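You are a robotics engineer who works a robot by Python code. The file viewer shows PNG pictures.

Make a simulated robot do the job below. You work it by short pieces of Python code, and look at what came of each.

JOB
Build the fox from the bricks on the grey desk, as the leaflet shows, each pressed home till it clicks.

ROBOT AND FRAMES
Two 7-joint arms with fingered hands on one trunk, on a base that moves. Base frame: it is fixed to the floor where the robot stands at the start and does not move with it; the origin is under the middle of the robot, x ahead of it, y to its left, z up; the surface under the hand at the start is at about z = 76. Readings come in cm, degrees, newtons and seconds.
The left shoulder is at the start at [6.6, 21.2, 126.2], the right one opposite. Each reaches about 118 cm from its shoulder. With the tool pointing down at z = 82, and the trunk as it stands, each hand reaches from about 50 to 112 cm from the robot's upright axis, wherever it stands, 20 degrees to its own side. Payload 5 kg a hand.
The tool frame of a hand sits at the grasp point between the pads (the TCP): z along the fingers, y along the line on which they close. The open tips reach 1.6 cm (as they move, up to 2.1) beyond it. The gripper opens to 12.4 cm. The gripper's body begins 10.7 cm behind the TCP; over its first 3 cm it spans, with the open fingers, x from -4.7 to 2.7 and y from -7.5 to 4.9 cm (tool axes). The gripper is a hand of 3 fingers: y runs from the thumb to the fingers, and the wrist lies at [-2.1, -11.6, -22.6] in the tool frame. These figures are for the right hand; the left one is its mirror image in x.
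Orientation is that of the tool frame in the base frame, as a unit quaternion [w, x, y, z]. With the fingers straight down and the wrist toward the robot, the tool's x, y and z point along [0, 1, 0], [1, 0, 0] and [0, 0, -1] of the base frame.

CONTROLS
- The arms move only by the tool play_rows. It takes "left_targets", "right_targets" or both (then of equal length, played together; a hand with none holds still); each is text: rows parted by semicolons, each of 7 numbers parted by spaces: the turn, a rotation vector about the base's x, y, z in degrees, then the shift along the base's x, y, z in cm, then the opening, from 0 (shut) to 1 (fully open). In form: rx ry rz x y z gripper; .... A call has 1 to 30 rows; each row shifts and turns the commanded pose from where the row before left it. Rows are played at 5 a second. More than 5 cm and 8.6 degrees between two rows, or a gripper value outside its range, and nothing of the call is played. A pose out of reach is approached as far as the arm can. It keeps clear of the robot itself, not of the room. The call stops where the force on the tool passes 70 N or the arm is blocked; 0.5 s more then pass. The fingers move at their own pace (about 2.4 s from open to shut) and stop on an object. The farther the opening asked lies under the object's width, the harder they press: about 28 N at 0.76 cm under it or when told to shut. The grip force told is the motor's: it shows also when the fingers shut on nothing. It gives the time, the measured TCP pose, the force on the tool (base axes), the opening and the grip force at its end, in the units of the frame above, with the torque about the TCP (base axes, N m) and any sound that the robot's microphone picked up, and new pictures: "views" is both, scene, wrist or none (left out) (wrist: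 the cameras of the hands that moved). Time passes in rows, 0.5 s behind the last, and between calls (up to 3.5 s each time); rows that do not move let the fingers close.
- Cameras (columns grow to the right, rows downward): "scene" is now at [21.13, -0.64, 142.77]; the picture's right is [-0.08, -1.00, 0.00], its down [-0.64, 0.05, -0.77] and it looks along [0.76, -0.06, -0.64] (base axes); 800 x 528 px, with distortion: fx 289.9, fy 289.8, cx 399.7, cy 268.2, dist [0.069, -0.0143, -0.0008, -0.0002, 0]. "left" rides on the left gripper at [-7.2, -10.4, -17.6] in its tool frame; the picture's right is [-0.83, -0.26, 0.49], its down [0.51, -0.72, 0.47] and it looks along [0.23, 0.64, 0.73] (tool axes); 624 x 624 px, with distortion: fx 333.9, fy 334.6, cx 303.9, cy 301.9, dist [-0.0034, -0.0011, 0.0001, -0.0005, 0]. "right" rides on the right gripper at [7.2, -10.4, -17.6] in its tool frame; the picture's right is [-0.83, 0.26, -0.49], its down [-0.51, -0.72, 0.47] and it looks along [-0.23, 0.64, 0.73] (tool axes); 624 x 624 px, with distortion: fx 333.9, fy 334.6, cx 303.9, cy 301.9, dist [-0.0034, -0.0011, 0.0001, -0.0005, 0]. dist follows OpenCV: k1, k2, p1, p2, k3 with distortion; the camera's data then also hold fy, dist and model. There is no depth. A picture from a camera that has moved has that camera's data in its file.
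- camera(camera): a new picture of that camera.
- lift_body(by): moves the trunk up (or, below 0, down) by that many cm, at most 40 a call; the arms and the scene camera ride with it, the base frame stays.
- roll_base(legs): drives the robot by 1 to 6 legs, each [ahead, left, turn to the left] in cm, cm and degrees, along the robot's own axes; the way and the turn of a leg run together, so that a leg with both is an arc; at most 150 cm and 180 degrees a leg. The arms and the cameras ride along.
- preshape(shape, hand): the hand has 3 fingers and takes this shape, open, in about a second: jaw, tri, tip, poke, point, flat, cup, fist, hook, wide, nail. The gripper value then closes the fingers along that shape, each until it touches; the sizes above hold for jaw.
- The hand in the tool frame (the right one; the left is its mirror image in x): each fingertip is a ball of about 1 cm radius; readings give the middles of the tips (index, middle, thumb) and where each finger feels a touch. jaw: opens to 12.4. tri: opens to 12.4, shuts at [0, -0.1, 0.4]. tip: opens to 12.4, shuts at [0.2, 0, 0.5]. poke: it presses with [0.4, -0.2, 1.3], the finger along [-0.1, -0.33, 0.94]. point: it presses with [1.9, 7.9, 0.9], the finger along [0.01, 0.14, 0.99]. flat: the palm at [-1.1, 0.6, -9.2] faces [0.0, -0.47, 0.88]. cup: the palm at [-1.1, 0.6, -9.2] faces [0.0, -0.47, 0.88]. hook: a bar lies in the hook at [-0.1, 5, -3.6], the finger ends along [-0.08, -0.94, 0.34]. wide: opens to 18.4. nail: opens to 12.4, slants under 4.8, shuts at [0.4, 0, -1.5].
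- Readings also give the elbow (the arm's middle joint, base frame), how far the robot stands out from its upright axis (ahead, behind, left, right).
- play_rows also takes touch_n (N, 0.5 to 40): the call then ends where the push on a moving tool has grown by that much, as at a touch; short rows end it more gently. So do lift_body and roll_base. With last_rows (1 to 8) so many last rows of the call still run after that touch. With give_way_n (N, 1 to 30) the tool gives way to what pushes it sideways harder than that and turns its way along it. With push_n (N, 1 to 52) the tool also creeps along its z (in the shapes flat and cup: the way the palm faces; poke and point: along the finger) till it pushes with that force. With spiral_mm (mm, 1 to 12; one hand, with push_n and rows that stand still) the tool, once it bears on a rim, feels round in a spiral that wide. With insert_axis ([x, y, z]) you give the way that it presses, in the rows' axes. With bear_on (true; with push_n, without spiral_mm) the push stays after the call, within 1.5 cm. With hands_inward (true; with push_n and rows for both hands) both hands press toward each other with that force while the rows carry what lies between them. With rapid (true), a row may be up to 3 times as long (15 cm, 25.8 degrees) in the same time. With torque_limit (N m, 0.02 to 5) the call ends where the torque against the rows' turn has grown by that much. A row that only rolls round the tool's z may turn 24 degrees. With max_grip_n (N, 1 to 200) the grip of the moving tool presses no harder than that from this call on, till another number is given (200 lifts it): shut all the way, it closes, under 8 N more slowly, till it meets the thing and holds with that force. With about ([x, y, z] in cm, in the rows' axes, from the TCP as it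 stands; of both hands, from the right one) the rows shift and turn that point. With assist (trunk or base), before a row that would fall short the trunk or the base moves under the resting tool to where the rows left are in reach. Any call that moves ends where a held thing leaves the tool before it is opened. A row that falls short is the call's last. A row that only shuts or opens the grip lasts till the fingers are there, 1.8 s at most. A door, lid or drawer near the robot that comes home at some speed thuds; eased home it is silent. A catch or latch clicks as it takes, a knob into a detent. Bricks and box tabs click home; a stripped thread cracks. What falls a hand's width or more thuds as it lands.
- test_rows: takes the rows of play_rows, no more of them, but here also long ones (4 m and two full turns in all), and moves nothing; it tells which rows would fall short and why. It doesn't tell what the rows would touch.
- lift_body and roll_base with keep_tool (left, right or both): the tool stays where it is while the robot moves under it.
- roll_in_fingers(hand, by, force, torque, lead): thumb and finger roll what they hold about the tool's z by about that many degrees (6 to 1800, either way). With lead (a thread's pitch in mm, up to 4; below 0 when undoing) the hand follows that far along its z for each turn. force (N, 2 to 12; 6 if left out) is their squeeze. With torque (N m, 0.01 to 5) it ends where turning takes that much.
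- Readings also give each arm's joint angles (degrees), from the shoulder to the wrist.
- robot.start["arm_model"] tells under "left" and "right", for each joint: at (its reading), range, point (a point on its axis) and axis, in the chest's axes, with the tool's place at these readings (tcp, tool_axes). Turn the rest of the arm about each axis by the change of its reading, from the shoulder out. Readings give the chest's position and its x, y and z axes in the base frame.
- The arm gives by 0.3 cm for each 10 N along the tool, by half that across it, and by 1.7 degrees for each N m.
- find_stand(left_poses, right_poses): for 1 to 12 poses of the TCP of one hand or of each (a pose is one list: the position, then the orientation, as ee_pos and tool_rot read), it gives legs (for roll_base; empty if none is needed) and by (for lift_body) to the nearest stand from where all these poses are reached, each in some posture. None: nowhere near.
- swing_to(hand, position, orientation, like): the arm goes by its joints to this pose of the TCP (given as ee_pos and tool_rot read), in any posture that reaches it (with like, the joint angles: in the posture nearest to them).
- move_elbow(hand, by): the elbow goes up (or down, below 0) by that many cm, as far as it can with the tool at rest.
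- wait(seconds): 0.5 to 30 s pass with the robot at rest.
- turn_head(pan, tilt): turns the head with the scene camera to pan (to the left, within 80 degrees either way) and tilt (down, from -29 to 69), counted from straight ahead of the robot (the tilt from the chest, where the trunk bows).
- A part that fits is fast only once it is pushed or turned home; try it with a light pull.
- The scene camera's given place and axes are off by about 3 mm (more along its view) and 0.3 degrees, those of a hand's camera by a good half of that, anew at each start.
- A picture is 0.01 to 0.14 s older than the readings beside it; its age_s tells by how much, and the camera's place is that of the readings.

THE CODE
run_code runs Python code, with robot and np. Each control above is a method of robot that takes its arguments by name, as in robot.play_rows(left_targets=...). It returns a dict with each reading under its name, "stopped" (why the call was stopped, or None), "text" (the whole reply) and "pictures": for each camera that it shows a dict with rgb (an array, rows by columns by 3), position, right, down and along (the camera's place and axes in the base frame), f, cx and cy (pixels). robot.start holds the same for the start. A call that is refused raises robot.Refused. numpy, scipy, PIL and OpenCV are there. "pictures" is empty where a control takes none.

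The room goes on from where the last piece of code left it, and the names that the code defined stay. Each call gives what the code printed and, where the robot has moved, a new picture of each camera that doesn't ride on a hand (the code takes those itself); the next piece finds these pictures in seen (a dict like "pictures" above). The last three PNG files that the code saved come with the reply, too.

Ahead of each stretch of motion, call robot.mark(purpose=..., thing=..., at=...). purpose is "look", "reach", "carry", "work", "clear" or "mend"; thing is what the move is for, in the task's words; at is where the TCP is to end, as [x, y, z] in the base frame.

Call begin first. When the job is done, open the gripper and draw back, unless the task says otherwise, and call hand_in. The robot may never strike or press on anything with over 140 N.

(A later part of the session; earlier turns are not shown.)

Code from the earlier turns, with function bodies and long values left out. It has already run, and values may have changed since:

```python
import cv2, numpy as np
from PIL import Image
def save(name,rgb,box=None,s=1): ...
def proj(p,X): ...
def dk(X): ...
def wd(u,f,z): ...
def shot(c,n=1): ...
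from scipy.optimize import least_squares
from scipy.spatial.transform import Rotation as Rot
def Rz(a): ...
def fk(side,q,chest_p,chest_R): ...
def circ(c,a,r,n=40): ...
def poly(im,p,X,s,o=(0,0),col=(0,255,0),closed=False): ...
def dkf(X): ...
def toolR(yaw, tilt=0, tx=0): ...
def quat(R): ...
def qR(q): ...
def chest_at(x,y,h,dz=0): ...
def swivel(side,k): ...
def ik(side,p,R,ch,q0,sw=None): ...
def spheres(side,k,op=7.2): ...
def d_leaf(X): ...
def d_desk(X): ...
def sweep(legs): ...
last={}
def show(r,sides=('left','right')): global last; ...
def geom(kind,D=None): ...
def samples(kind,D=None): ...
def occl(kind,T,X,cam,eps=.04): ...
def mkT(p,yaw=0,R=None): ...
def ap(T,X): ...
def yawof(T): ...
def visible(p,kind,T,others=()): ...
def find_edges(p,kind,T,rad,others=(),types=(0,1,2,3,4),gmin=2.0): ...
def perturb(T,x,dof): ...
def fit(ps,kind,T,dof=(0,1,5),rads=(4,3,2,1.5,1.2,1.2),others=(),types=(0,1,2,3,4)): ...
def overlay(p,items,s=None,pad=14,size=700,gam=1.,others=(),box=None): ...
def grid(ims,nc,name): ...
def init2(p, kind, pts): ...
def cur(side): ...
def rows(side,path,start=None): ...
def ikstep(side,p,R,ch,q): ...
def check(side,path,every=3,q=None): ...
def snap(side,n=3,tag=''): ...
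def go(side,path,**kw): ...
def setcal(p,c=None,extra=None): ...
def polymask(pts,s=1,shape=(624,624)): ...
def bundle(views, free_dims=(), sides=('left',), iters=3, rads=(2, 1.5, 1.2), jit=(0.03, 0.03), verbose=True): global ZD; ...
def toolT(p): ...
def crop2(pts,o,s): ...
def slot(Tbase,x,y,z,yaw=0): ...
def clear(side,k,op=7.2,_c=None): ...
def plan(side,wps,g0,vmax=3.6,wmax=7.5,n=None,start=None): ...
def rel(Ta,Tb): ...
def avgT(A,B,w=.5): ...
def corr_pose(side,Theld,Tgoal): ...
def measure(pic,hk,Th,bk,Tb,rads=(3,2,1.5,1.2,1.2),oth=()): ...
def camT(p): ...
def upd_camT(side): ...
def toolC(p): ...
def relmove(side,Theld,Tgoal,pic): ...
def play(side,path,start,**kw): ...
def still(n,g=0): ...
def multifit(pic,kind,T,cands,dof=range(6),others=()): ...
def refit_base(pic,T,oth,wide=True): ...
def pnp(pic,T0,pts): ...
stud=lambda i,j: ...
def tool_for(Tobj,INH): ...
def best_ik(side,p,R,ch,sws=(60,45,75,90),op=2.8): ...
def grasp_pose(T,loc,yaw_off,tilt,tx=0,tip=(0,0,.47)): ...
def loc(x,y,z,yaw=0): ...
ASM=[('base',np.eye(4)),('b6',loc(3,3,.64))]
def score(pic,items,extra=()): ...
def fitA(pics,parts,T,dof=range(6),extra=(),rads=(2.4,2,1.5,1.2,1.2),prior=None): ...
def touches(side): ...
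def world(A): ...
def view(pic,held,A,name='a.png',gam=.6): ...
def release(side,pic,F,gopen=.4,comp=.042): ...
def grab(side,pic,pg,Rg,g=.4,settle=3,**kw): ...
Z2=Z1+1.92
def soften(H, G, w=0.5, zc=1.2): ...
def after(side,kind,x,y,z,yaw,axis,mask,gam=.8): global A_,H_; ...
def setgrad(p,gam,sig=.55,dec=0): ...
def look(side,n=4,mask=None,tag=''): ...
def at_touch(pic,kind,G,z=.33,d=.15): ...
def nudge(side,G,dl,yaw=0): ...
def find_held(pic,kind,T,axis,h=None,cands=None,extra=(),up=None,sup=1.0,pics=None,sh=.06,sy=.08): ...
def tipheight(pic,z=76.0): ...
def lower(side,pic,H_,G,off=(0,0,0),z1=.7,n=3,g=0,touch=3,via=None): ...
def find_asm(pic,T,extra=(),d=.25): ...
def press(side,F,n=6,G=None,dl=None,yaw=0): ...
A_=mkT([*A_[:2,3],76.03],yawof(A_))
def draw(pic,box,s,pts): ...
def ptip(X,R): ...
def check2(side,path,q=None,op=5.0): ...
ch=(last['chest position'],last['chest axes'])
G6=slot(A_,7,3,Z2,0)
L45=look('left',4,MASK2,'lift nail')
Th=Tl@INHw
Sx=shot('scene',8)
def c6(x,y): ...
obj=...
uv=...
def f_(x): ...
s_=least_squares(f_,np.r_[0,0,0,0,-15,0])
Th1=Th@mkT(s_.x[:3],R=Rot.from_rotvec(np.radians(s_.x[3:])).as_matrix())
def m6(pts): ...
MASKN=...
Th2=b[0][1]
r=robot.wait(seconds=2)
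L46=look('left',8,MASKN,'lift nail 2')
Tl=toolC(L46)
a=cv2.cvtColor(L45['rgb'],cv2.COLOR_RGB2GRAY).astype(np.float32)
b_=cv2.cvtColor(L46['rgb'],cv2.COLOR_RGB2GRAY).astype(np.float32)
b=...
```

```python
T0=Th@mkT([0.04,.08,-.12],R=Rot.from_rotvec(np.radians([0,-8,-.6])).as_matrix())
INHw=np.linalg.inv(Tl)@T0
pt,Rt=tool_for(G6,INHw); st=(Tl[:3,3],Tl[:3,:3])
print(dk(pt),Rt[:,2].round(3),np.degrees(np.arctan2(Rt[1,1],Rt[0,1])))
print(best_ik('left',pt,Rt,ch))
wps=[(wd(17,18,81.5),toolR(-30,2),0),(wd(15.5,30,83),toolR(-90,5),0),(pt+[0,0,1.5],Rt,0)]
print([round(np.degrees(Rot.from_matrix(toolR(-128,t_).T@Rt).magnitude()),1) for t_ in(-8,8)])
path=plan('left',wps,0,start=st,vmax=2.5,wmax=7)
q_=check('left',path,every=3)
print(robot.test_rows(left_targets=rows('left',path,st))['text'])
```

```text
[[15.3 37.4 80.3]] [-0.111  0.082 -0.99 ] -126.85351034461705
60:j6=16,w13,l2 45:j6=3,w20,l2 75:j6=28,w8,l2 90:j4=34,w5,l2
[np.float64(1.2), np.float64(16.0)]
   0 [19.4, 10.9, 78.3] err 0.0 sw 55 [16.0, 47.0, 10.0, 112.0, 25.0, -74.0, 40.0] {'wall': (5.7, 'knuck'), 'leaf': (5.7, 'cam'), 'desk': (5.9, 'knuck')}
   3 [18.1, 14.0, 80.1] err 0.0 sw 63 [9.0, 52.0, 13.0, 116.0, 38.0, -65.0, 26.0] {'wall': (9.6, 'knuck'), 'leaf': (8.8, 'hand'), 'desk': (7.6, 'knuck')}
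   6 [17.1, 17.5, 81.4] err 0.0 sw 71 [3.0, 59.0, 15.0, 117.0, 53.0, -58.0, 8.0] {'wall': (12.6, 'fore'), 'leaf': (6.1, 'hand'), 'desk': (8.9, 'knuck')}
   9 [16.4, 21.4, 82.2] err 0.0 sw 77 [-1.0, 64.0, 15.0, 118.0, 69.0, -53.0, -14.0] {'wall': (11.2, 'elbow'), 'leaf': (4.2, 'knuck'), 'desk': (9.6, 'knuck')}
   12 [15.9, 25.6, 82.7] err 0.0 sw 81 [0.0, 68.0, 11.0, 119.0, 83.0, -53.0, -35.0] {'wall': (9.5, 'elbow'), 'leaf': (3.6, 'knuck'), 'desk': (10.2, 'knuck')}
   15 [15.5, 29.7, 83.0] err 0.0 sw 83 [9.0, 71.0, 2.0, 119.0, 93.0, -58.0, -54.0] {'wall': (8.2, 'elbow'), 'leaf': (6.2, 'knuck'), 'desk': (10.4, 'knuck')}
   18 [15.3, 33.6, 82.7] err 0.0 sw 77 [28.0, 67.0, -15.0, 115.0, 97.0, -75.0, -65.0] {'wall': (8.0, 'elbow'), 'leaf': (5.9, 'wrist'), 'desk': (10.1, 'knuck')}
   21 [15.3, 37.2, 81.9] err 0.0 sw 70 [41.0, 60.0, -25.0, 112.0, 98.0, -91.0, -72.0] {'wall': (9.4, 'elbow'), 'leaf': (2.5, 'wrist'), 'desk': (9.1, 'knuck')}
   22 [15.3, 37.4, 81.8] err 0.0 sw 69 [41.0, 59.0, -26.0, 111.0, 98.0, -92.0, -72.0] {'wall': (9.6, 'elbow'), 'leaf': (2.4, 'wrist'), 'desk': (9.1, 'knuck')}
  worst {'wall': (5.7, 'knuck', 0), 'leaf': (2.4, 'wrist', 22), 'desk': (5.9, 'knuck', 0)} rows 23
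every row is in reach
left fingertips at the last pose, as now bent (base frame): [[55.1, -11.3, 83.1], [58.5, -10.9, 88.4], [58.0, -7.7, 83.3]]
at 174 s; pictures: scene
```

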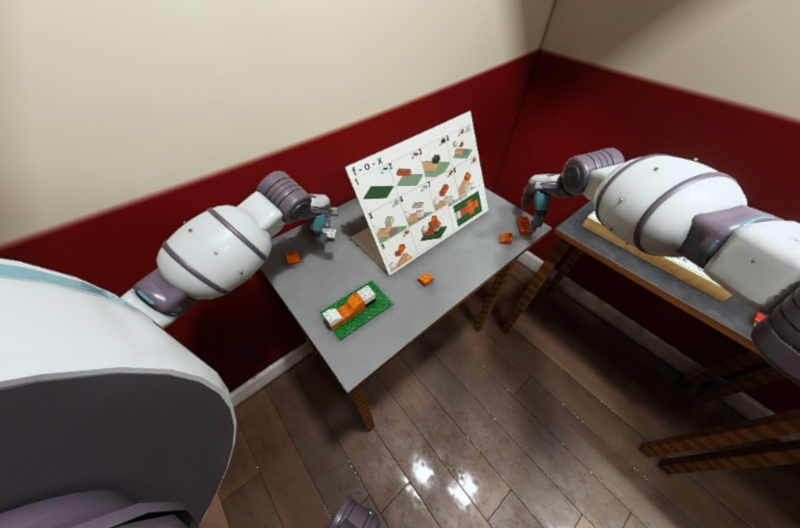

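```python
wps=[(wd(16.5,18,81.5),toolR(-30,-1),0),(wd(15,30,83),toolR(-90,-4),0),(pt+[0,0,1.5],Rt,0)]
path=plan('left',wps,0,start=st,vmax=2.5,wmax=7)
print(check2('left',path,op=2.6)[1:],len(path))
r=play('left',path,st)
L47=look('left',6,MASKN,'hover site wp'); Tl=toolC(L47); H_=Tl@INHw
A1=find_asm(L47,A_,[('p4',H_)])
view(L47,('p4',H_),A1,gam=1.0)
```

```text
({'wall': (5.7, 'knuck', 0), 'leaf': (2.3, 'wrist', 21), 'desk': (5.9, 'knuck', 0)}, np.float64(0.01), 67, [20.8, 26.0, 103.8], [-22.8, 18.6, 101.2]) 23
t 179.3 stopped: None | base [1.89, -24.81, -17.5] chest [6.22, -26.66, 127.04]
left pos [56.56, -9.76, 81.67] dk [15.2, 37.4, 81.7] yaw -126.81 z [-0.104, 0.081, -0.991] F [-0.5, 0.3, 0.1] T [-0.01, -0.01, 0.01] w 2.35 g 6.7
   q [39.5, 57.2, -23.0, 111.5, 96.1, -94.1, -72.4] sw 67 {'wall': (10.4, 'elbow'), 'leaf': (2.4, 'wrist'), 'desk': (8.9, 'knuck')} tips [[-0.48, 2.14, -1.43], [1.29, -0.3, -7.03], [-0.31, -2.55, -1.47]]
  >> left_touch: [[0.11, 1.41, -0.65], -, [0.22, -1.77, -0.57]]
  >> left joints allow a turn about the tool's z of: [130.0, -150.0]
asm [180, 179, 178, 173, 93] 185 (341, 0.3) (array([ 0.211,  0.149, -0.065]), array([ 0.27, -0.14,  1.12]))
at 179 s; pictures: scene, a.png
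```

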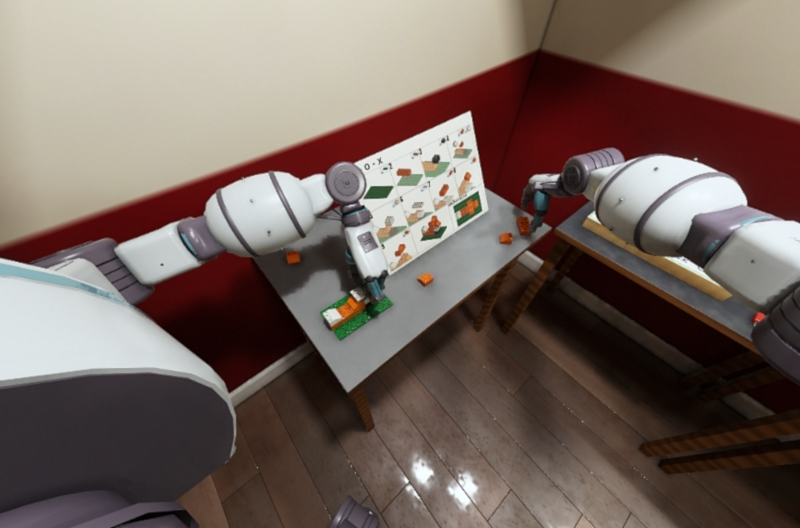

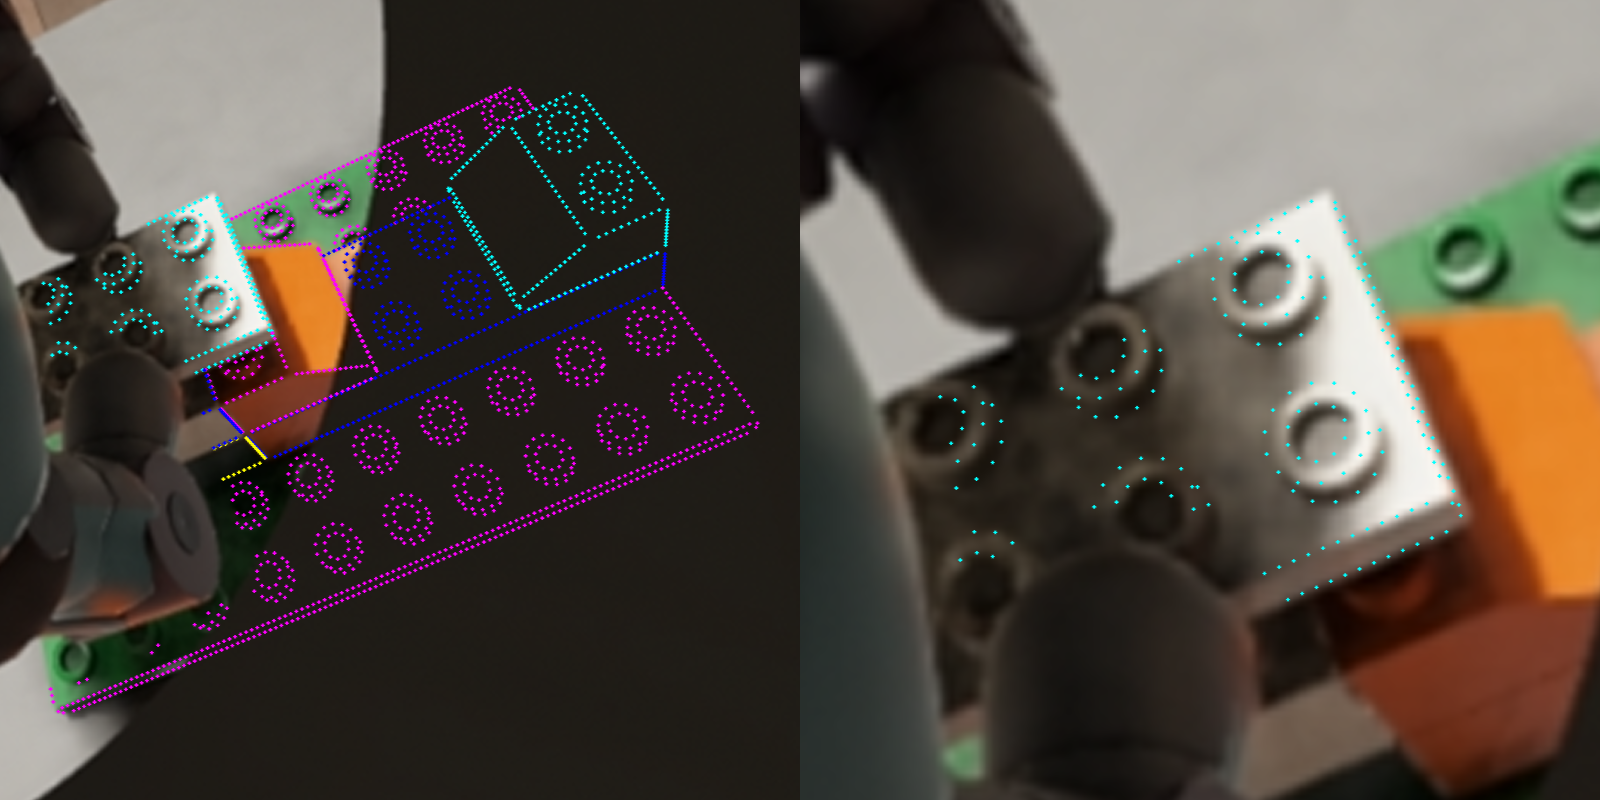

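```python
save('b.png',(255*(L47['rgb']/255.)**.6).astype(np.uint8),(220,240,480,500),4)
save('c.png',(255*(L47['rgb']/255.)**.6).astype(np.uint8),None,1.5)
```

```text
at 179 s; pictures: b.png, c.png
```

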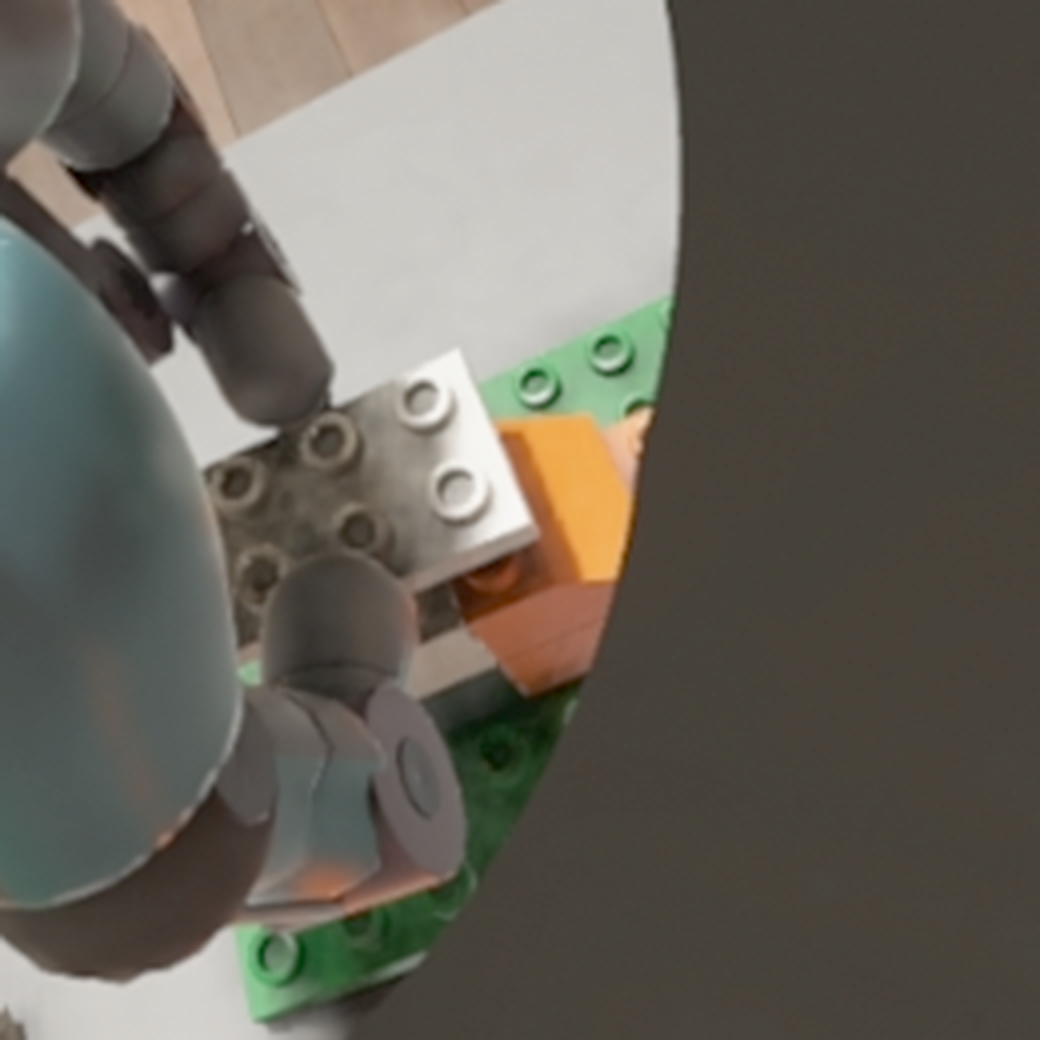

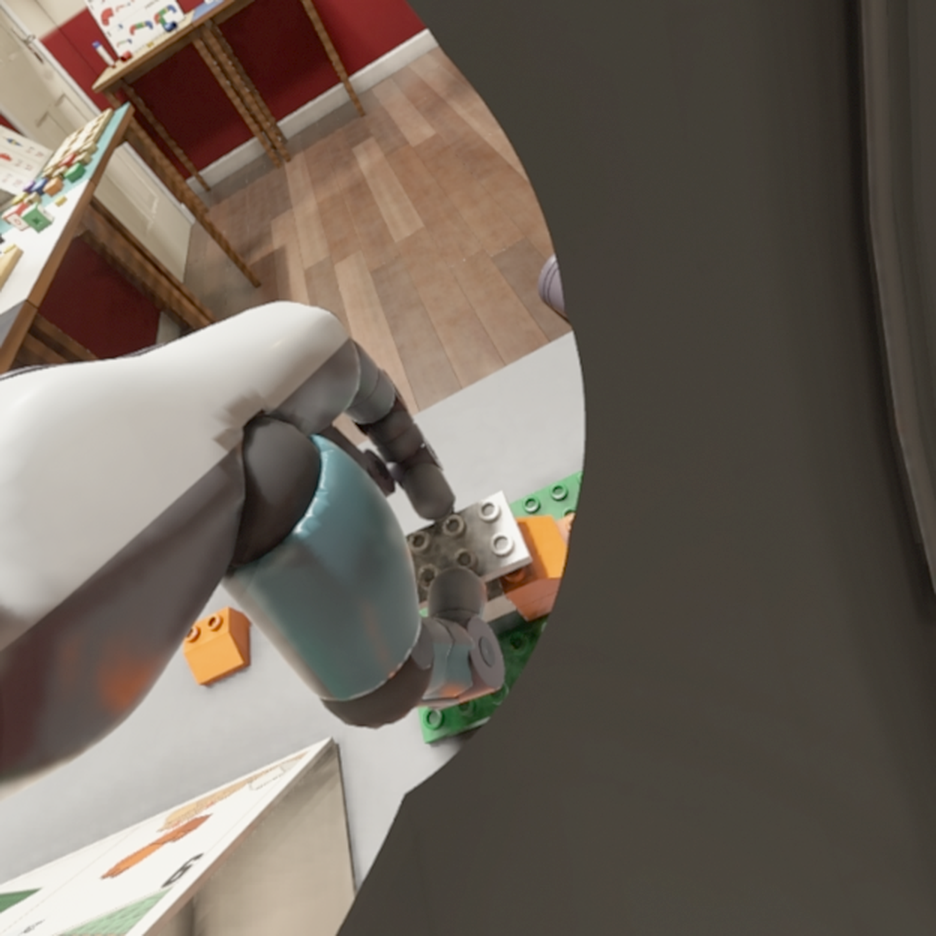

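```python
def m4(pts): return [(220+(x+.5)/4-.5,240+(y+.5)/4-.5) for x,y in pts]
ARMM=[(623,0),(270,0)]+m4([(660,0),(672,150),(660,330),(625,520),(570,690),(490,850),(410,960),(330,1039)])+[(225,623),(623,623)]
HANDM=[(0,200),(230,190)]+m4([(180,60),(340,370),(335,410),(285,432),(215,450),(215,480),(245,650),(265,640),(275,590),(330,548),(385,555),(425,610),(420,690),(475,810),(470,880),(240,935),(130,990),(0,960)])+[(0,540)]
L47['mask']=polymask([ARMM,HANDM]); 
A1=find_asm(L47,A_,[('p4',H_)])
A2,q=fitA(L47,ASM,mkT([A1[0,3],A1[1,3],76.0],yawof(A1)),dof=(0,1,5),extra=[('p4',H_)],rads=(1.5,1.2,1.2)); print('flat',q,round(score(L47,world(A2),[('p4',H_)])),rel(A_,A2))
A3,q=fitA(L47,ASM,A2,dof=(0,1,2,5),extra=[('p4',H_)],rads=(1.5,1.2,1.2)); print('flat+z',q,round(score(L47,world(A3),[('p4',H_)])),rel(A_,A3))
tc=np.array([[0.11, 1.41, -0.65],[0.22, -1.77, -0.57]])
for pit in(2,0,-2):
 for roll in(-2,0,2):
  for dz in(.1,0,-.1):
    T0=H_@mkT([0,0,dz],R=Rot.from_euler('yx',[pit,roll],degrees=True).as_matrix())
    b=multifit(L47,'p4',T0,[np.r_[0,y_,0,0,0,0] for y_ in(-.1,.05)],dof=(0,1,5)); T1=b[0][1]
    print(pit,roll,dz,round(b[0][0],1),b[0][2],rel(H_,T1),ap(np.linalg.inv(T1)@Tl,tc).round(2).tolist())
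```

```text
asm [158, 157, 157, 157, 78] 163 (295, 0.29) (array([ 0.214,  0.143, -0.077]), array([ 0.22, -0.21,  1.08]))
flat (296, 0.3) 155 (array([ 0.199,  0.159, -0.03 ]), array([0.  , 0.  , 0.91]))
flat+z (295, 0.3) 157 (array([ 0.206,  0.142, -0.066]), array([0.  , 0.  , 0.94]))
2 -2 0.1 86.3 (171, 0.46) (array([-0.101,  0.079,  0.099]), array([-2.  ,  2.  , -0.06])) [[0.12, -1.67, 0.28], [0.15, 1.51, 0.29]]
2 -2 0 92.1 (174, 0.46) (array([-0.085,  0.026,  0.004]), array([-2.  ,  2.  , -0.14])) [[0.1, -1.62, 0.37], [0.13, 1.56, 0.39]]
2 -2 -0.1 94.3 (182, 0.49) (array([-0.063, -0.034, -0.096]), array([-2. ,  2. , -0.3])) [[0.08, -1.57, 0.48], [0.1, 1.62, 0.49]]
2 0 0.1 91.4 (170, 0.46) (array([-0.099,  0.11 ,  0.101]), array([ 0.  ,  2.  , -0.13])) [[0.12, -1.69, 0.33], [0.15, 1.49, 0.24]]
2 0 0 92.0 (177, 0.5) (array([-0.08 ,  0.049,  0.   ]), array([ 0.  ,  2.  , -0.17])) [[0.09, -1.63, 0.43], [0.13, 1.55, 0.34]]
2 0 -0.1 89.7 (183, 0.52) (array([-0.06 , -0.008, -0.1  ]), array([ 0. ,  2. , -0.2])) [[0.07, -1.58, 0.53], [0.1, 1.61, 0.44]]
2 2 0.1 80.5 (168, 0.53) (array([-0.096,  0.141,  0.102]), array([2.  , 2.  , 0.23])) [[0.1, -1.71, 0.39], [0.16, 1.46, 0.18]]
2 2 0 78.4 (173, 0.56) (array([-0.077,  0.082,  0.002]), array([2.  , 2.  , 0.08])) [[0.08, -1.65, 0.49], [0.13, 1.53, 0.28]]
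2 2 -0.1 77.5 (173, 0.58) (array([-0.054,  0.02 , -0.103]), array([ 2.  ,  2.  , -0.04])) [[0.06, -1.58, 0.59], [0.1, 1.59, 0.38]]
0 -2 0.1 90.9 (185, 0.51) (array([-0.047,  0.087,  0.099]), array([-1.99, -0.02,  1.06])) [[0.04, -1.68, 0.27], [0.14, 1.5, 0.29]]
0 -2 0 103.2 (188, 0.46) (array([-0.036,  0.025, -0.002]), array([-1.99, -0.01,  0.86])) [[0.04, -1.62, 0.38], [0.12, 1.56, 0.39]]
0 -2 -0.1 107.1 (186, 0.45) (array([-0.022, -0.034, -0.096]), array([-2.  , -0.01,  0.71])) [[0.03, -1.57, 0.47], [0.11, 1.61, 0.49]]
0 0 0.1 94.7 (186, 0.49) (array([-0.051,  0.114,  0.1  ]), array([0.01, 0.  , 0.99])) [[0.05, -1.7, 0.33], [0.14, 1.48, 0.23]]
0 0 0 101.7 (190, 0.48) (array([-0.038,  0.051,  0.   ]), array([0.01, 0.  , 0.9 ])) [[0.04, -1.64, 0.43], [0.13, 1.54, 0.33]]
0 0 -0.1 101.1 (187, 0.47) (array([-0.02 , -0.007, -0.1  ]), array([0.  , 0.  , 0.79])) [[0.02, -1.58, 0.53], [0.11, 1.6, 0.43]]
0 2 0.1 85.7 (184, 0.57) (array([-0.053,  0.143,  0.102]), array([2.01, 0.02, 1.17])) [[0.04, -1.71, 0.39], [0.15, 1.46, 0.18]]
0 2 0 91.0 (187, 0.57) (array([-0.036,  0.079, -0.003]), array([2.01, 0.02, 1.04])) [[0.03, -1.65, 0.49], [0.13, 1.53, 0.28]]
0 2 -0.1 90.3 (185, 0.56) (array([-0.017,  0.021, -0.103]), array([2.01, 0.02, 0.96])) [[0.01, -1.58, 0.59], [0.11, 1.59, 0.38]]
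-2 -2 0.1 105.6 (187, 0.41) (array([-0.011,  0.07 ,  0.103]), array([-1.96, -2.03,  1.58])) [[0.0, -1.66, 0.27], [0.13, 1.52, 0.28]]
-2 -2 0 117.2 (189, 0.37) (array([ 0.002,  0.013, -0.002]), array([-1.96, -2.03,  1.56])) [[-0.01, -1.61, 0.38], [0.12, 1.57, 0.39]]
-2 -2 -0.1 123.0 (188, 0.35) (array([ 0.016, -0.043, -0.102]), array([-1.96, -2.02,  1.54])) [[-0.02, -1.56, 0.48], [0.11, 1.62, 0.49]]
-2 0 0.1 107.2 (189, 0.41) (array([-0.014,  0.105,  0.1  ]), array([ 0.04, -2.  ,  1.84])) [[-0.0, -1.69, 0.33], [0.13, 1.49, 0.23]]
-2 0 0 113.0 (194, 0.41) (array([-0.001,  0.045, -0.   ]), array([ 0.04, -2.  ,  1.71])) [[-0.01, -1.63, 0.43], [0.12, 1.55, 0.33]]
-2 0 -0.1 114.5 (191, 0.4) (array([ 0.014, -0.012, -0.1  ]), array([ 0.04, -2.  ,  1.64])) [[-0.02, -1.57, 0.53], [0.11, 1.61, 0.43]]
-2 2 0.1 97.5 (188, 0.49) (array([-0.015,  0.141,  0.102]), array([ 2.05, -1.96,  2.03])) [[-0.01, -1.71, 0.39], [0.14, 1.46, 0.17]]
-2 2 0 106.0 (188, 0.47) (array([ 0.   ,  0.075, -0.004]), array([ 2.04, -1.97,  1.85])) [[-0.01, -1.64, 0.49], [0.12, 1.53, 0.28]]
-2 2 -0.1 109.4 (189, 0.46) (array([ 0.016,  0.017, -0.104]), array([ 2.04, -1.97,  1.78])) [[-0.02, -1.58, 0.59], [0.11, 1.59, 0.38]]
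at 179 s; pictures: none, as the robot has not moved
```

```python
def fit_wp(pic,T,tc,hz=None):
    Tt=toolC(pic); tw=ap(Tt,tc)
    def prior(T2):
        l=ap(np.linalg.inv(T2),tw); o=[l[:,1].mean()/.03]
        if hz: o.append((l[:,2].mean()-hz)/.06)
        return o
    out=[]
    for pit in(0,-3,-6):
        for roll in(0,-3):
            T0=T@mkT([0,0,0],R=Rot.from_euler('yxz',[pit,roll,1],degrees=True).as_matrix())
            T1,q=fitA(pic,[('p4',np.eye(4))],T0,prior=prior,rads=(1.6,1.4,1.2,1.2,1.0)); out.append((score(pic,[('p4',T1)]),T1,q))
    out.sort(key=lambda a:-a[0])
    for sc,T1,q in out[:3]: print(round(sc),q,rel(T,T1),ap(np.linalg.inv(T1),tw).round(2).tolist())
    return out[0][1]
H1=fit_wp(L47,H_,tc)
H46=fit_wp(L46,toolC(L46)@INHw,np.array([[0.12, 1.45, -0.62],[0.19, -1.68, -0.66]]))
G6=slot(A3,7,3,Z2,0); print('rel to goal',rel(G6,H1))
view(L47,('p4',H1),A3,gam=.7)
```

```text
126 (192, 0.25) (array([ 0.022, -0.008, -0.027]), array([-1.66, -3.23,  1.9 ])) [[-0.03, -1.59, 0.41], [0.12, 1.59, 0.4]]
125 (192, 0.25) (array([ 0.023, -0.009, -0.029]), array([-1.68, -3.19,  1.9 ])) [[-0.03, -1.59, 0.41], [0.12, 1.59, 0.4]]
125 (192, 0.25) (array([ 0.023, -0.009, -0.028]), array([-1.68, -3.27,  1.93])) [[-0.03, -1.59, 0.41], [0.12, 1.59, 0.4]]
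117 (194, 0.28) (array([ 0.016, -0.073, -0.088]), array([-1.53, -0.13, -0.02])) [[0.02, -1.56, 0.45], [0.03, 1.57, 0.56]]
116 (194, 0.28) (array([ 0.016, -0.074, -0.089]), array([-1.52, -0.13, -0.01])) [[0.02, -1.56, 0.45], [0.03, 1.57, 0.56]]
116 (194, 0.28) (array([ 0.017, -0.074, -0.088]), array([-1.53, -0.16, -0.01])) [[0.02, -1.56, 0.45], [0.03, 1.57, 0.56]]
rel to goal (array([-0.183, -0.163,  1.512]), array([-1.66, -3.57,  0.98]))
at 179 s; pictures: a.png
```

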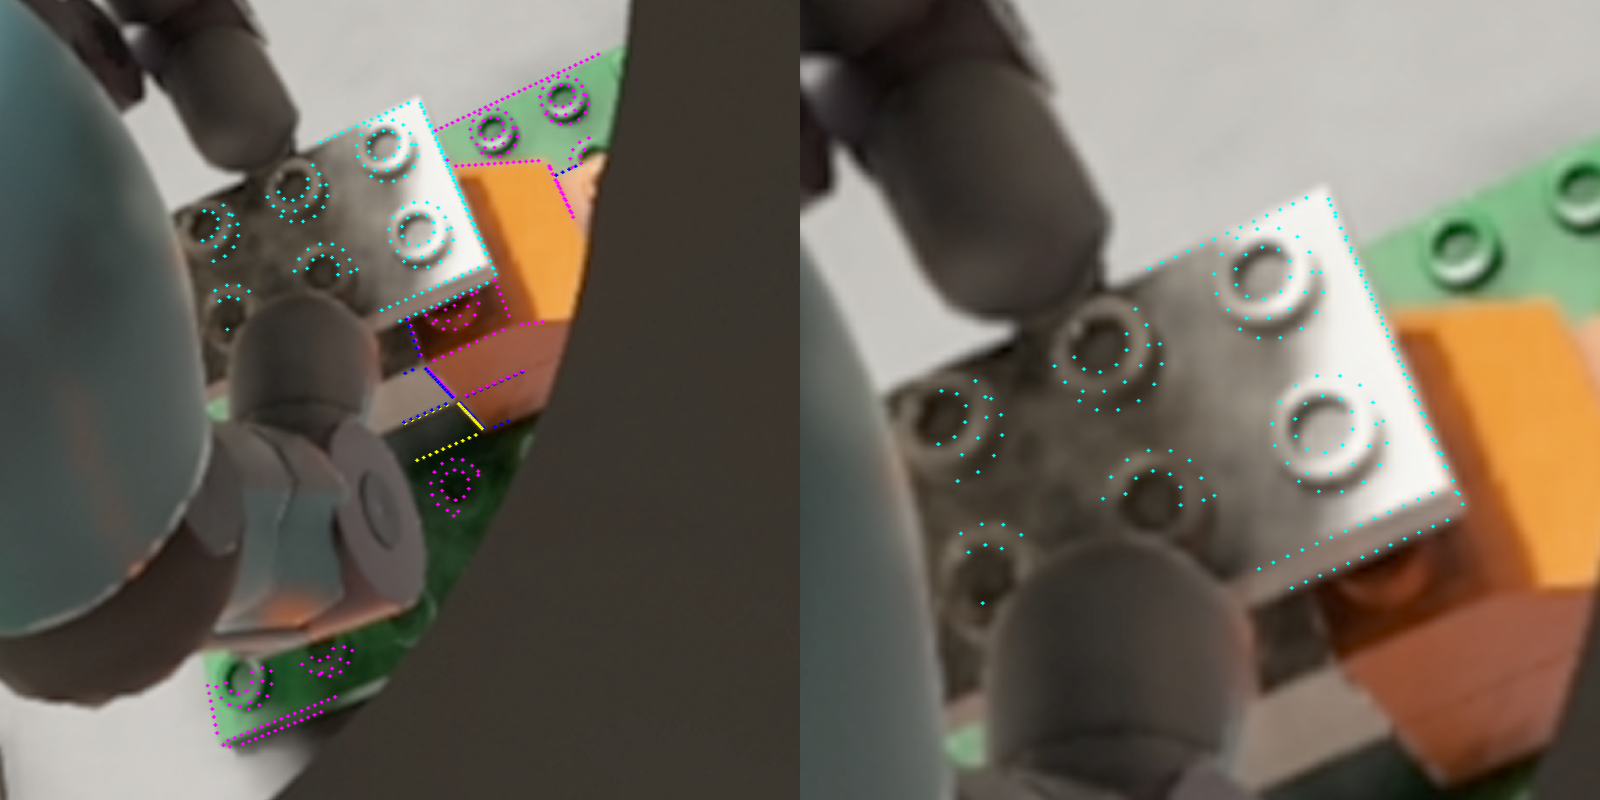

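```python
A_=A3.copy()
Gp=G6@mkT([0,0,0],R=Rot.from_euler('y',-.8,degrees=True).as_matrix())
I_=np.linalg.inv(Tl)@H1; p_,R_2=tool_for(Gp,I_)
print(check2('left',[(p_+[0,0,.7],R_2,0),(p_,R_2,0)],op=2.6))
r,INHw=lower('left',L47,H1,Gp,touch=2)
L48=look('left',6,L47['mask'],'touch wp'); Tl=toolC(L48); H_=Tl@INHw
print('pred',rel(G6,H_))
view(L48,('p4',H_),A_,gam=.7)
```

```text
(array([ 41.72733493,  55.58519056, -25.83363464, 109.51337246,
        94.0085326 , -96.4730841 , -71.66707664]), {'wall': (10.7, 'elbow', 0), 'leaf': (1.6, 'wrist', 1), 'desk': (7.3, 'knuck', 1)}, np.float64(0.01), 66, [22.1, 26.6, 102.4], [-21.6, 19.4, 100.0])
t 181.3 stopped: stopped in row 7 (left hand): the force on the tool changed by as much as was asked; the commanded pose now lies on the row's line, as far along as the tool got | base [1.89, -24.81, -17.5] chest [6.22, -26.67, 127.04]
left pos [56.8, -9.66, 80.57] dk [15.4, 37.2, 80.6] yaw -127.93 z [-0.123, 0.139, -0.983] F [-1.0, 0.5, -0.1] T [0.01, -0.03, 0.03] w 2.36 g 5.8
   q [41.9, 55.7, -25.9, 109.8, 93.9, -96.8, -71.3] sw 66 {'wall': (10.8, 'elbow'), 'leaf': (1.8, 'wrist'), 'desk': (7.5, 'knuck')} tips [[-0.49, 2.05, -1.46], [1.29, -0.3, -7.03], [-0.31, -2.55, -1.47]]
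  >> left_touch: [[0.12, 1.42, -0.68], -, [0.22, -1.82, -0.55]]
  >> left joints allow a turn about the tool's z of: [130.0, -150.0]
  >> stopped in row 7 (left hand): the force on the tool changed by as much as was asked; the commanded pose now lies on the row's line, as far along as the tool got
pred (array([-0.026,  0.035,  0.456]), array([ 0.22, -0.53,  0.04]))
at 181 s; pictures: scene, a.png
```

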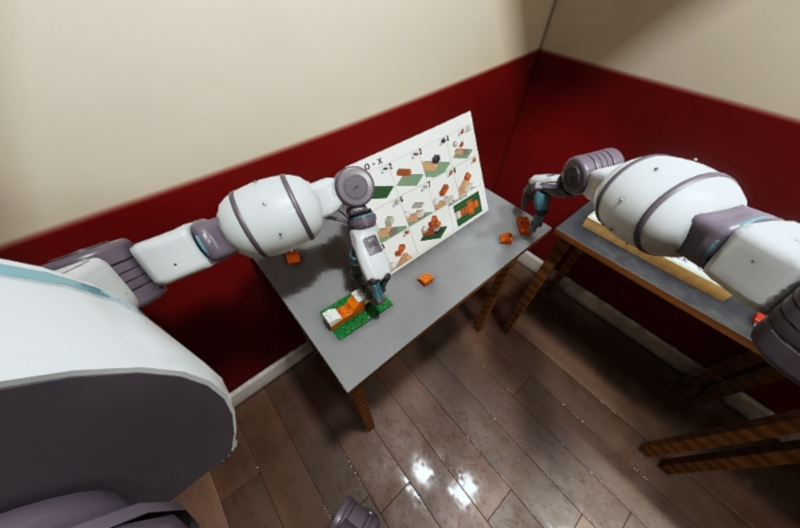

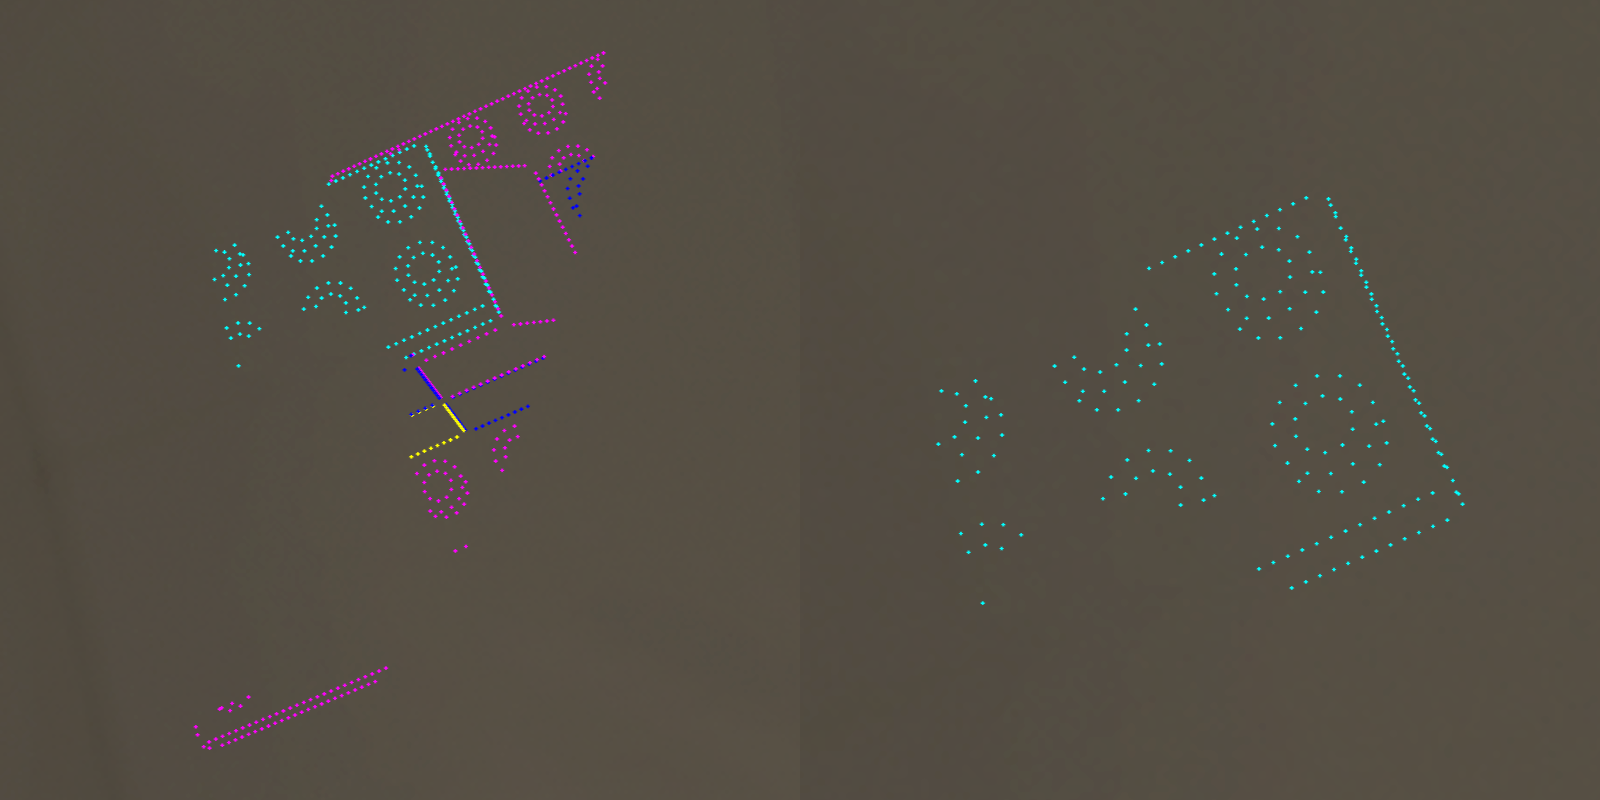

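```python
p_,R_2=cur('left'); ch=(last['chest position'],last['chest axes'])
for sw in(66,75,80,85,90):
    q_,e=ik('left',p_,R_2,ch,last['left_joint angles'],sw); k=fk('left',q_,*ch); print(sw,q_.round(0),k['pts'][3].round(1),clear('left',k,2.6))
robot.mark(purpose='look',thing='white 2x4 plate on the fox (free the hand camera from the forearm)',at=p_.round(1).tolist())
r=robot.move_elbow(hand='left',by=7); show(r,['left'])
L49=look('left',6,polymask([HANDM]),'touch wp'); Tl=toolC(L49); H_=Tl@INHw
print('pred',rel(G6,H_))
view(L49,('p4',H_),A_,gam=.7)
```

```text
66 [ 42.  56. -26. 110.  94. -97. -71.] [ 37.   26.3 100.1] {'wall': (10.8, 'elbow'), 'leaf': (1.8, 'wrist'), 'desk': (7.5, 'knuck')}
75 [ 49.  62. -38. 110.  99. -89. -72.] [ 39.   28.2 104.9] {'wall': (8.0, 'elbow'), 'leaf': (1.8, 'wrist'), 'desk': (7.5, 'knuck')}
80 [ 55.  65. -46. 110. 101. -85. -73.] [ 40.2  28.9 107.7] {'wall': (6.8, 'elbow'), 'leaf': (1.8, 'wrist'), 'desk': (7.5, 'knuck')}
85 [ 62.  67. -56. 110. 104. -81. -74.] [ 41.4  29.4 110.5] {'wall': (5.7, 'elbow'), 'leaf': (1.8, 'wrist'), 'desk': (7.5, 'knuck')}
90 [ 72.  69. -67. 110. 107. -77. -75.] [ 42.6  29.5 113.3] {'wall': (4.9, 'elbow'), 'leaf': (1.8, 'wrist'), 'desk': (7.5, 'knuck')}
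t 182.6 stopped: None | base [1.89, -24.81, -17.5] chest [6.24, -26.7, 127.29]
left pos [56.78, -9.68, 80.57] dk [15.4, 37.2, 80.6] yaw -127.93 z [-0.123, 0.139, -0.983] F [0.5, 0.2, -0.3] T [-0.03, 0.01, -0.02] w 2.36 g 6.3
   q [52.7, 63.7, -43.2, 109.7, 100.4, -86.3, -72.6] sw 78 {'wall': (7.2, 'elbow'), 'leaf': (1.8, 'wrist'), 'desk': (7.5, 'knuck')} tips [[-0.49, 2.05, -1.46], [1.29, -0.3, -7.03], [-0.31, -2.55, -1.47]]
  >> left_touch: [[0.13, 1.4, -0.67], -, [0.15, -1.84, -0.51]]
pred (array([-0.028,  0.003,  0.463]), array([ 0.23, -0.52,  0.03]))
at 183 s; pictures: scene, a.png
```

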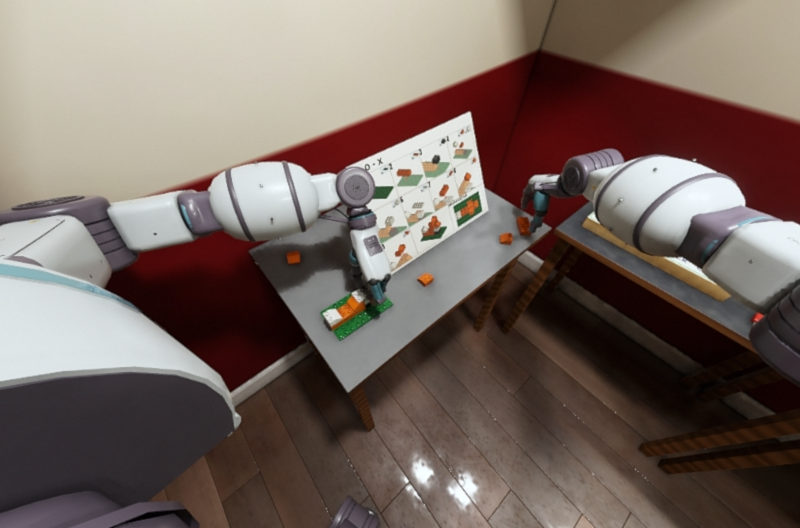

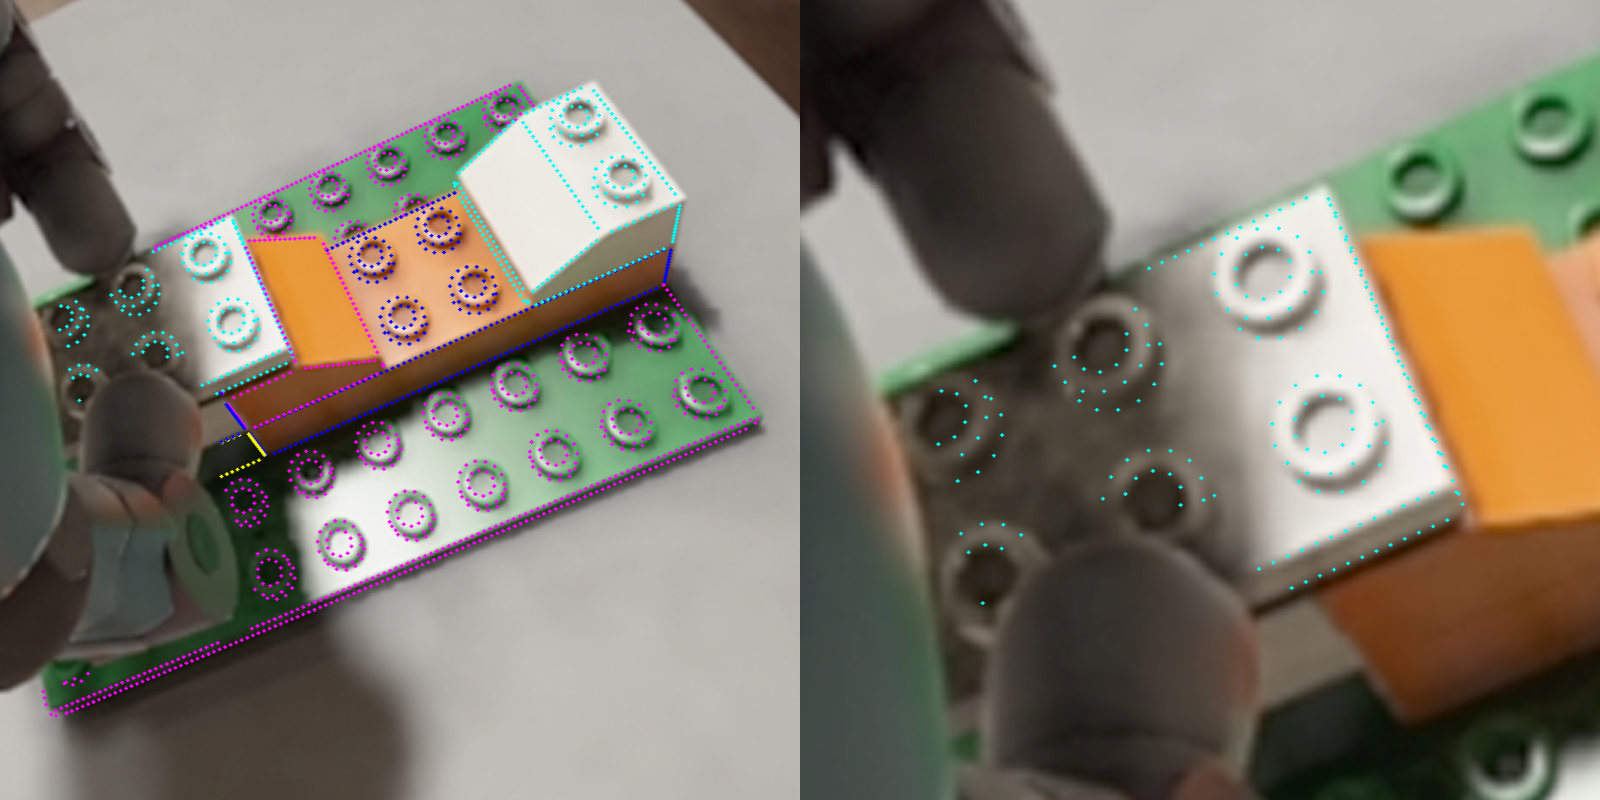

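```python
A1=find_asm(L49,A_,[('p4',H_)])
H1=fit_wp(L49,H_,np.array([[0.12, 1.41, -0.67],[0.19, -1.83, -0.53]]))
G6=slot(A1,7,3,Z2,0); print('rel to goal',rel(G6,H1))
A_=A1.copy()
T1=at_touch(L49,'p4',G6,z=.33); T1=at_touch(L49,'p4',G6,z=.42)
view(L49,('p4',H1),A_,gam=.7)
```

```text
asm [689, 689, 689, 688, 523] 692 (1343, 0.31) (array([-0.067,  0.009,  0.139]), array([ 0.11, -0.09, -0.32]))
124 (191, 0.25) (array([-0.018,  0.026,  0.036]), array([ 0.12, -0.05,  0.16])) [[0.0, -1.61, 0.4], [0.1, 1.63, 0.33]]
123 (191, 0.25) (array([-0.018,  0.027,  0.038]), array([ 0.12, -0.06,  0.15])) [[0.0, -1.61, 0.39], [0.1, 1.63, 0.33]]
123 (191, 0.25) (array([-0.019,  0.027,  0.035]), array([ 0.16, -0.01,  0.15])) [[0.0, -1.61, 0.4], [0.1, 1.63, 0.33]]
rel to goal (array([0.028, 0.047, 0.355]), array([ 0.24, -0.47,  0.51]))
at touch [124, 123, 123, 88] (193, 0.27) (array([0.024, 0.033, 0.33 ]), array([0.  , 0.  , 0.33])) tips [[-0.45, -2.26, 1.28], [-0.21, 2.33, 1.4]]
at touch [117, 117, 117, 117] (191, 0.29) (array([0.019, 0.078, 0.42 ]), array([0.  , 0.  , 0.32])) tips [[-0.45, -2.31, 1.2], [-0.2, 2.29, 1.31]]
at 183 s; pictures: a.png
```

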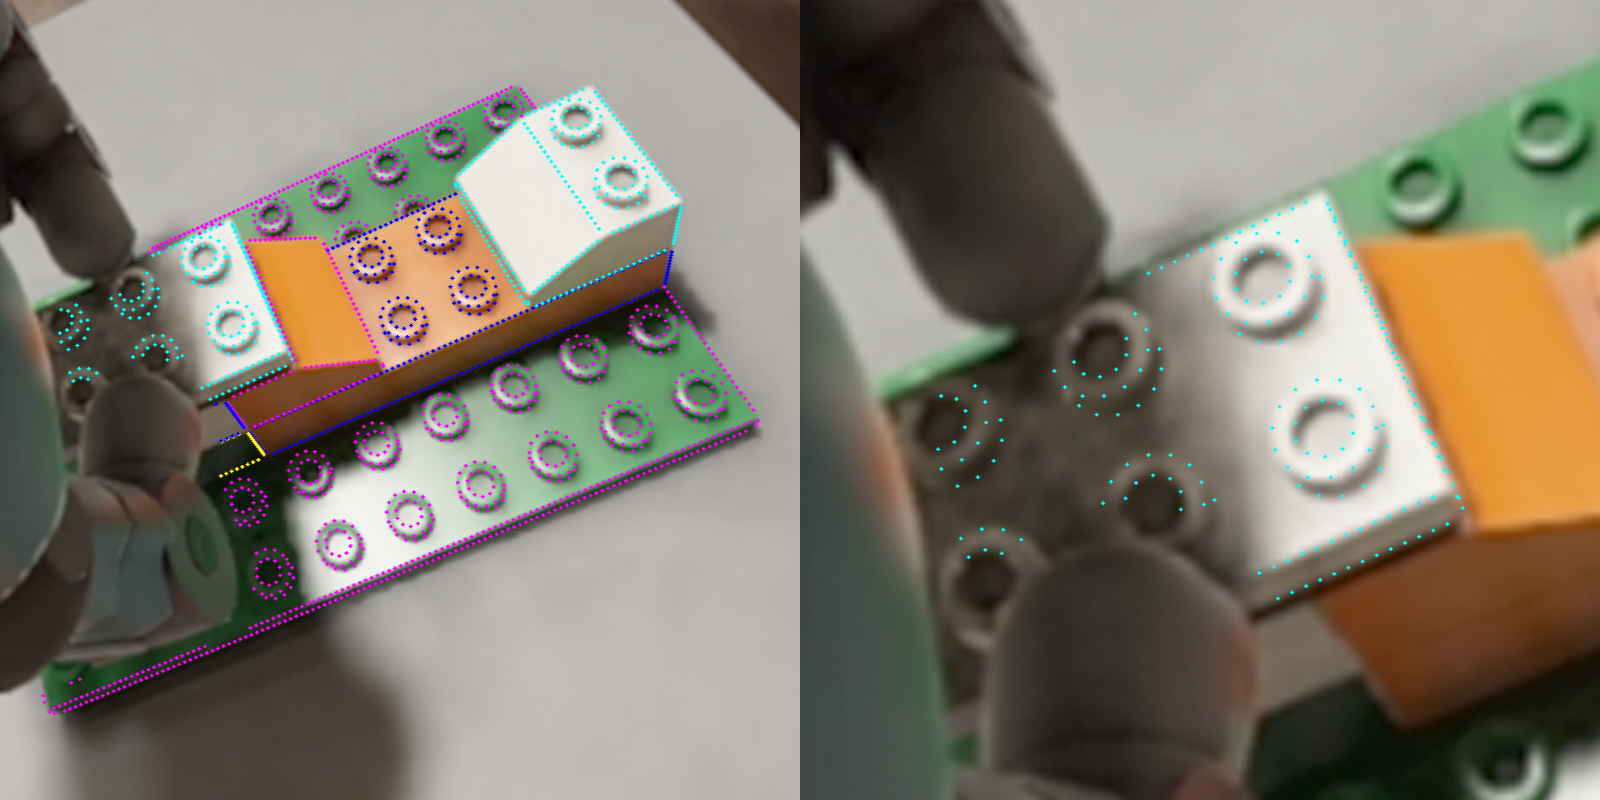

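```python
robot.mark(purpose='work',thing='white 2x4 plate (press it home)',at=(Tl[:3,3]-[0,0,.35]).round(1).tolist())
d=G6[:3,:3]@[-.025,-.04,0]
r=robot.play_rows(left_targets=f'0 0 -0.3 {d[0]:.3f} {d[1]:.3f} 0 0; '+still(7),push_n=24,insert_axis=[0,0,-1],max_grip_n=10); show(r,['left'])
L50=look('left',6,L49['mask'],'pressed wp'); Tl=toolC(L50)
A1=find_asm(L50,A_,[('p4',G6)]); G6=slot(A1,7,3,Z2,0)
for z_ in(0,.15,.33): T1=at_touch(L50,'p4',G6,z=z_)
view(L50,('p4',G6),A1,gam=.7)
```

```text
t 184.3 stopped: None | base [1.89, -24.8, -17.5] chest [6.07, -26.61, 127.25]
left pos [56.81, -9.74, 79.72] dk [15.4, 37.3, 79.7] yaw -127.79 z [-0.117, 0.139, -0.983] F [0.9, 2.9, 23.8] T [0.03, -0.09, 0.03] w 2.51 g 10.2
   q [52.2, 63.3, -43.2, 109.1, 99.7, -85.8, -73.1] sw 78 {'wall': (7.4, 'elbow'), 'leaf': (1.5, 'wrist'), 'desk': (6.8, 'knuck')} tips [[-0.49, 2.06, -1.49], [1.29, -0.3, -7.03], [-0.37, -2.45, -1.75]]
  >> left_mean force: [1.82, 2.74, 17.81]
  >> left_touch: [[-0.3, 1.4, -1.09], -, [-0.07, -1.66, -0.98]]
  >> right_mean force: [-0.15, 0.36, 0.03]
  >> left joints allow a turn about the tool's z of: [130.0, -160.0]
asm [693, 691, 455, 310, 276] 696 (1330, 0.31) (array([-0.085, -0.085, -0.148]), array([ 0.19, -0.19, -0.28]))
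at touch [108, 108, 108, 108] (172, 0.27) (array([ 0.014,  0.04 , -0.   ]), array([0.  , 0.  , 0.19])) tips [[-0.38, -2.22, 0.9], [-0.19, 2.28, 1.28]]
at touch [108, 107, 107, 107] (189, 0.29) (array([0.006, 0.124, 0.151]), array([0.  , 0.  , 0.34])) tips [[-0.38, -2.31, 0.75], [-0.18, 2.19, 1.13]]
at touch [93, 92, 92, 71] (184, 0.33) (array([-0.003,  0.224,  0.329]), array([0.  , 0.  , 0.48])) tips [[-0.38, -2.4, 0.57], [-0.16, 2.09, 0.95]]
at 184 s; pictures: scene, a.png
```

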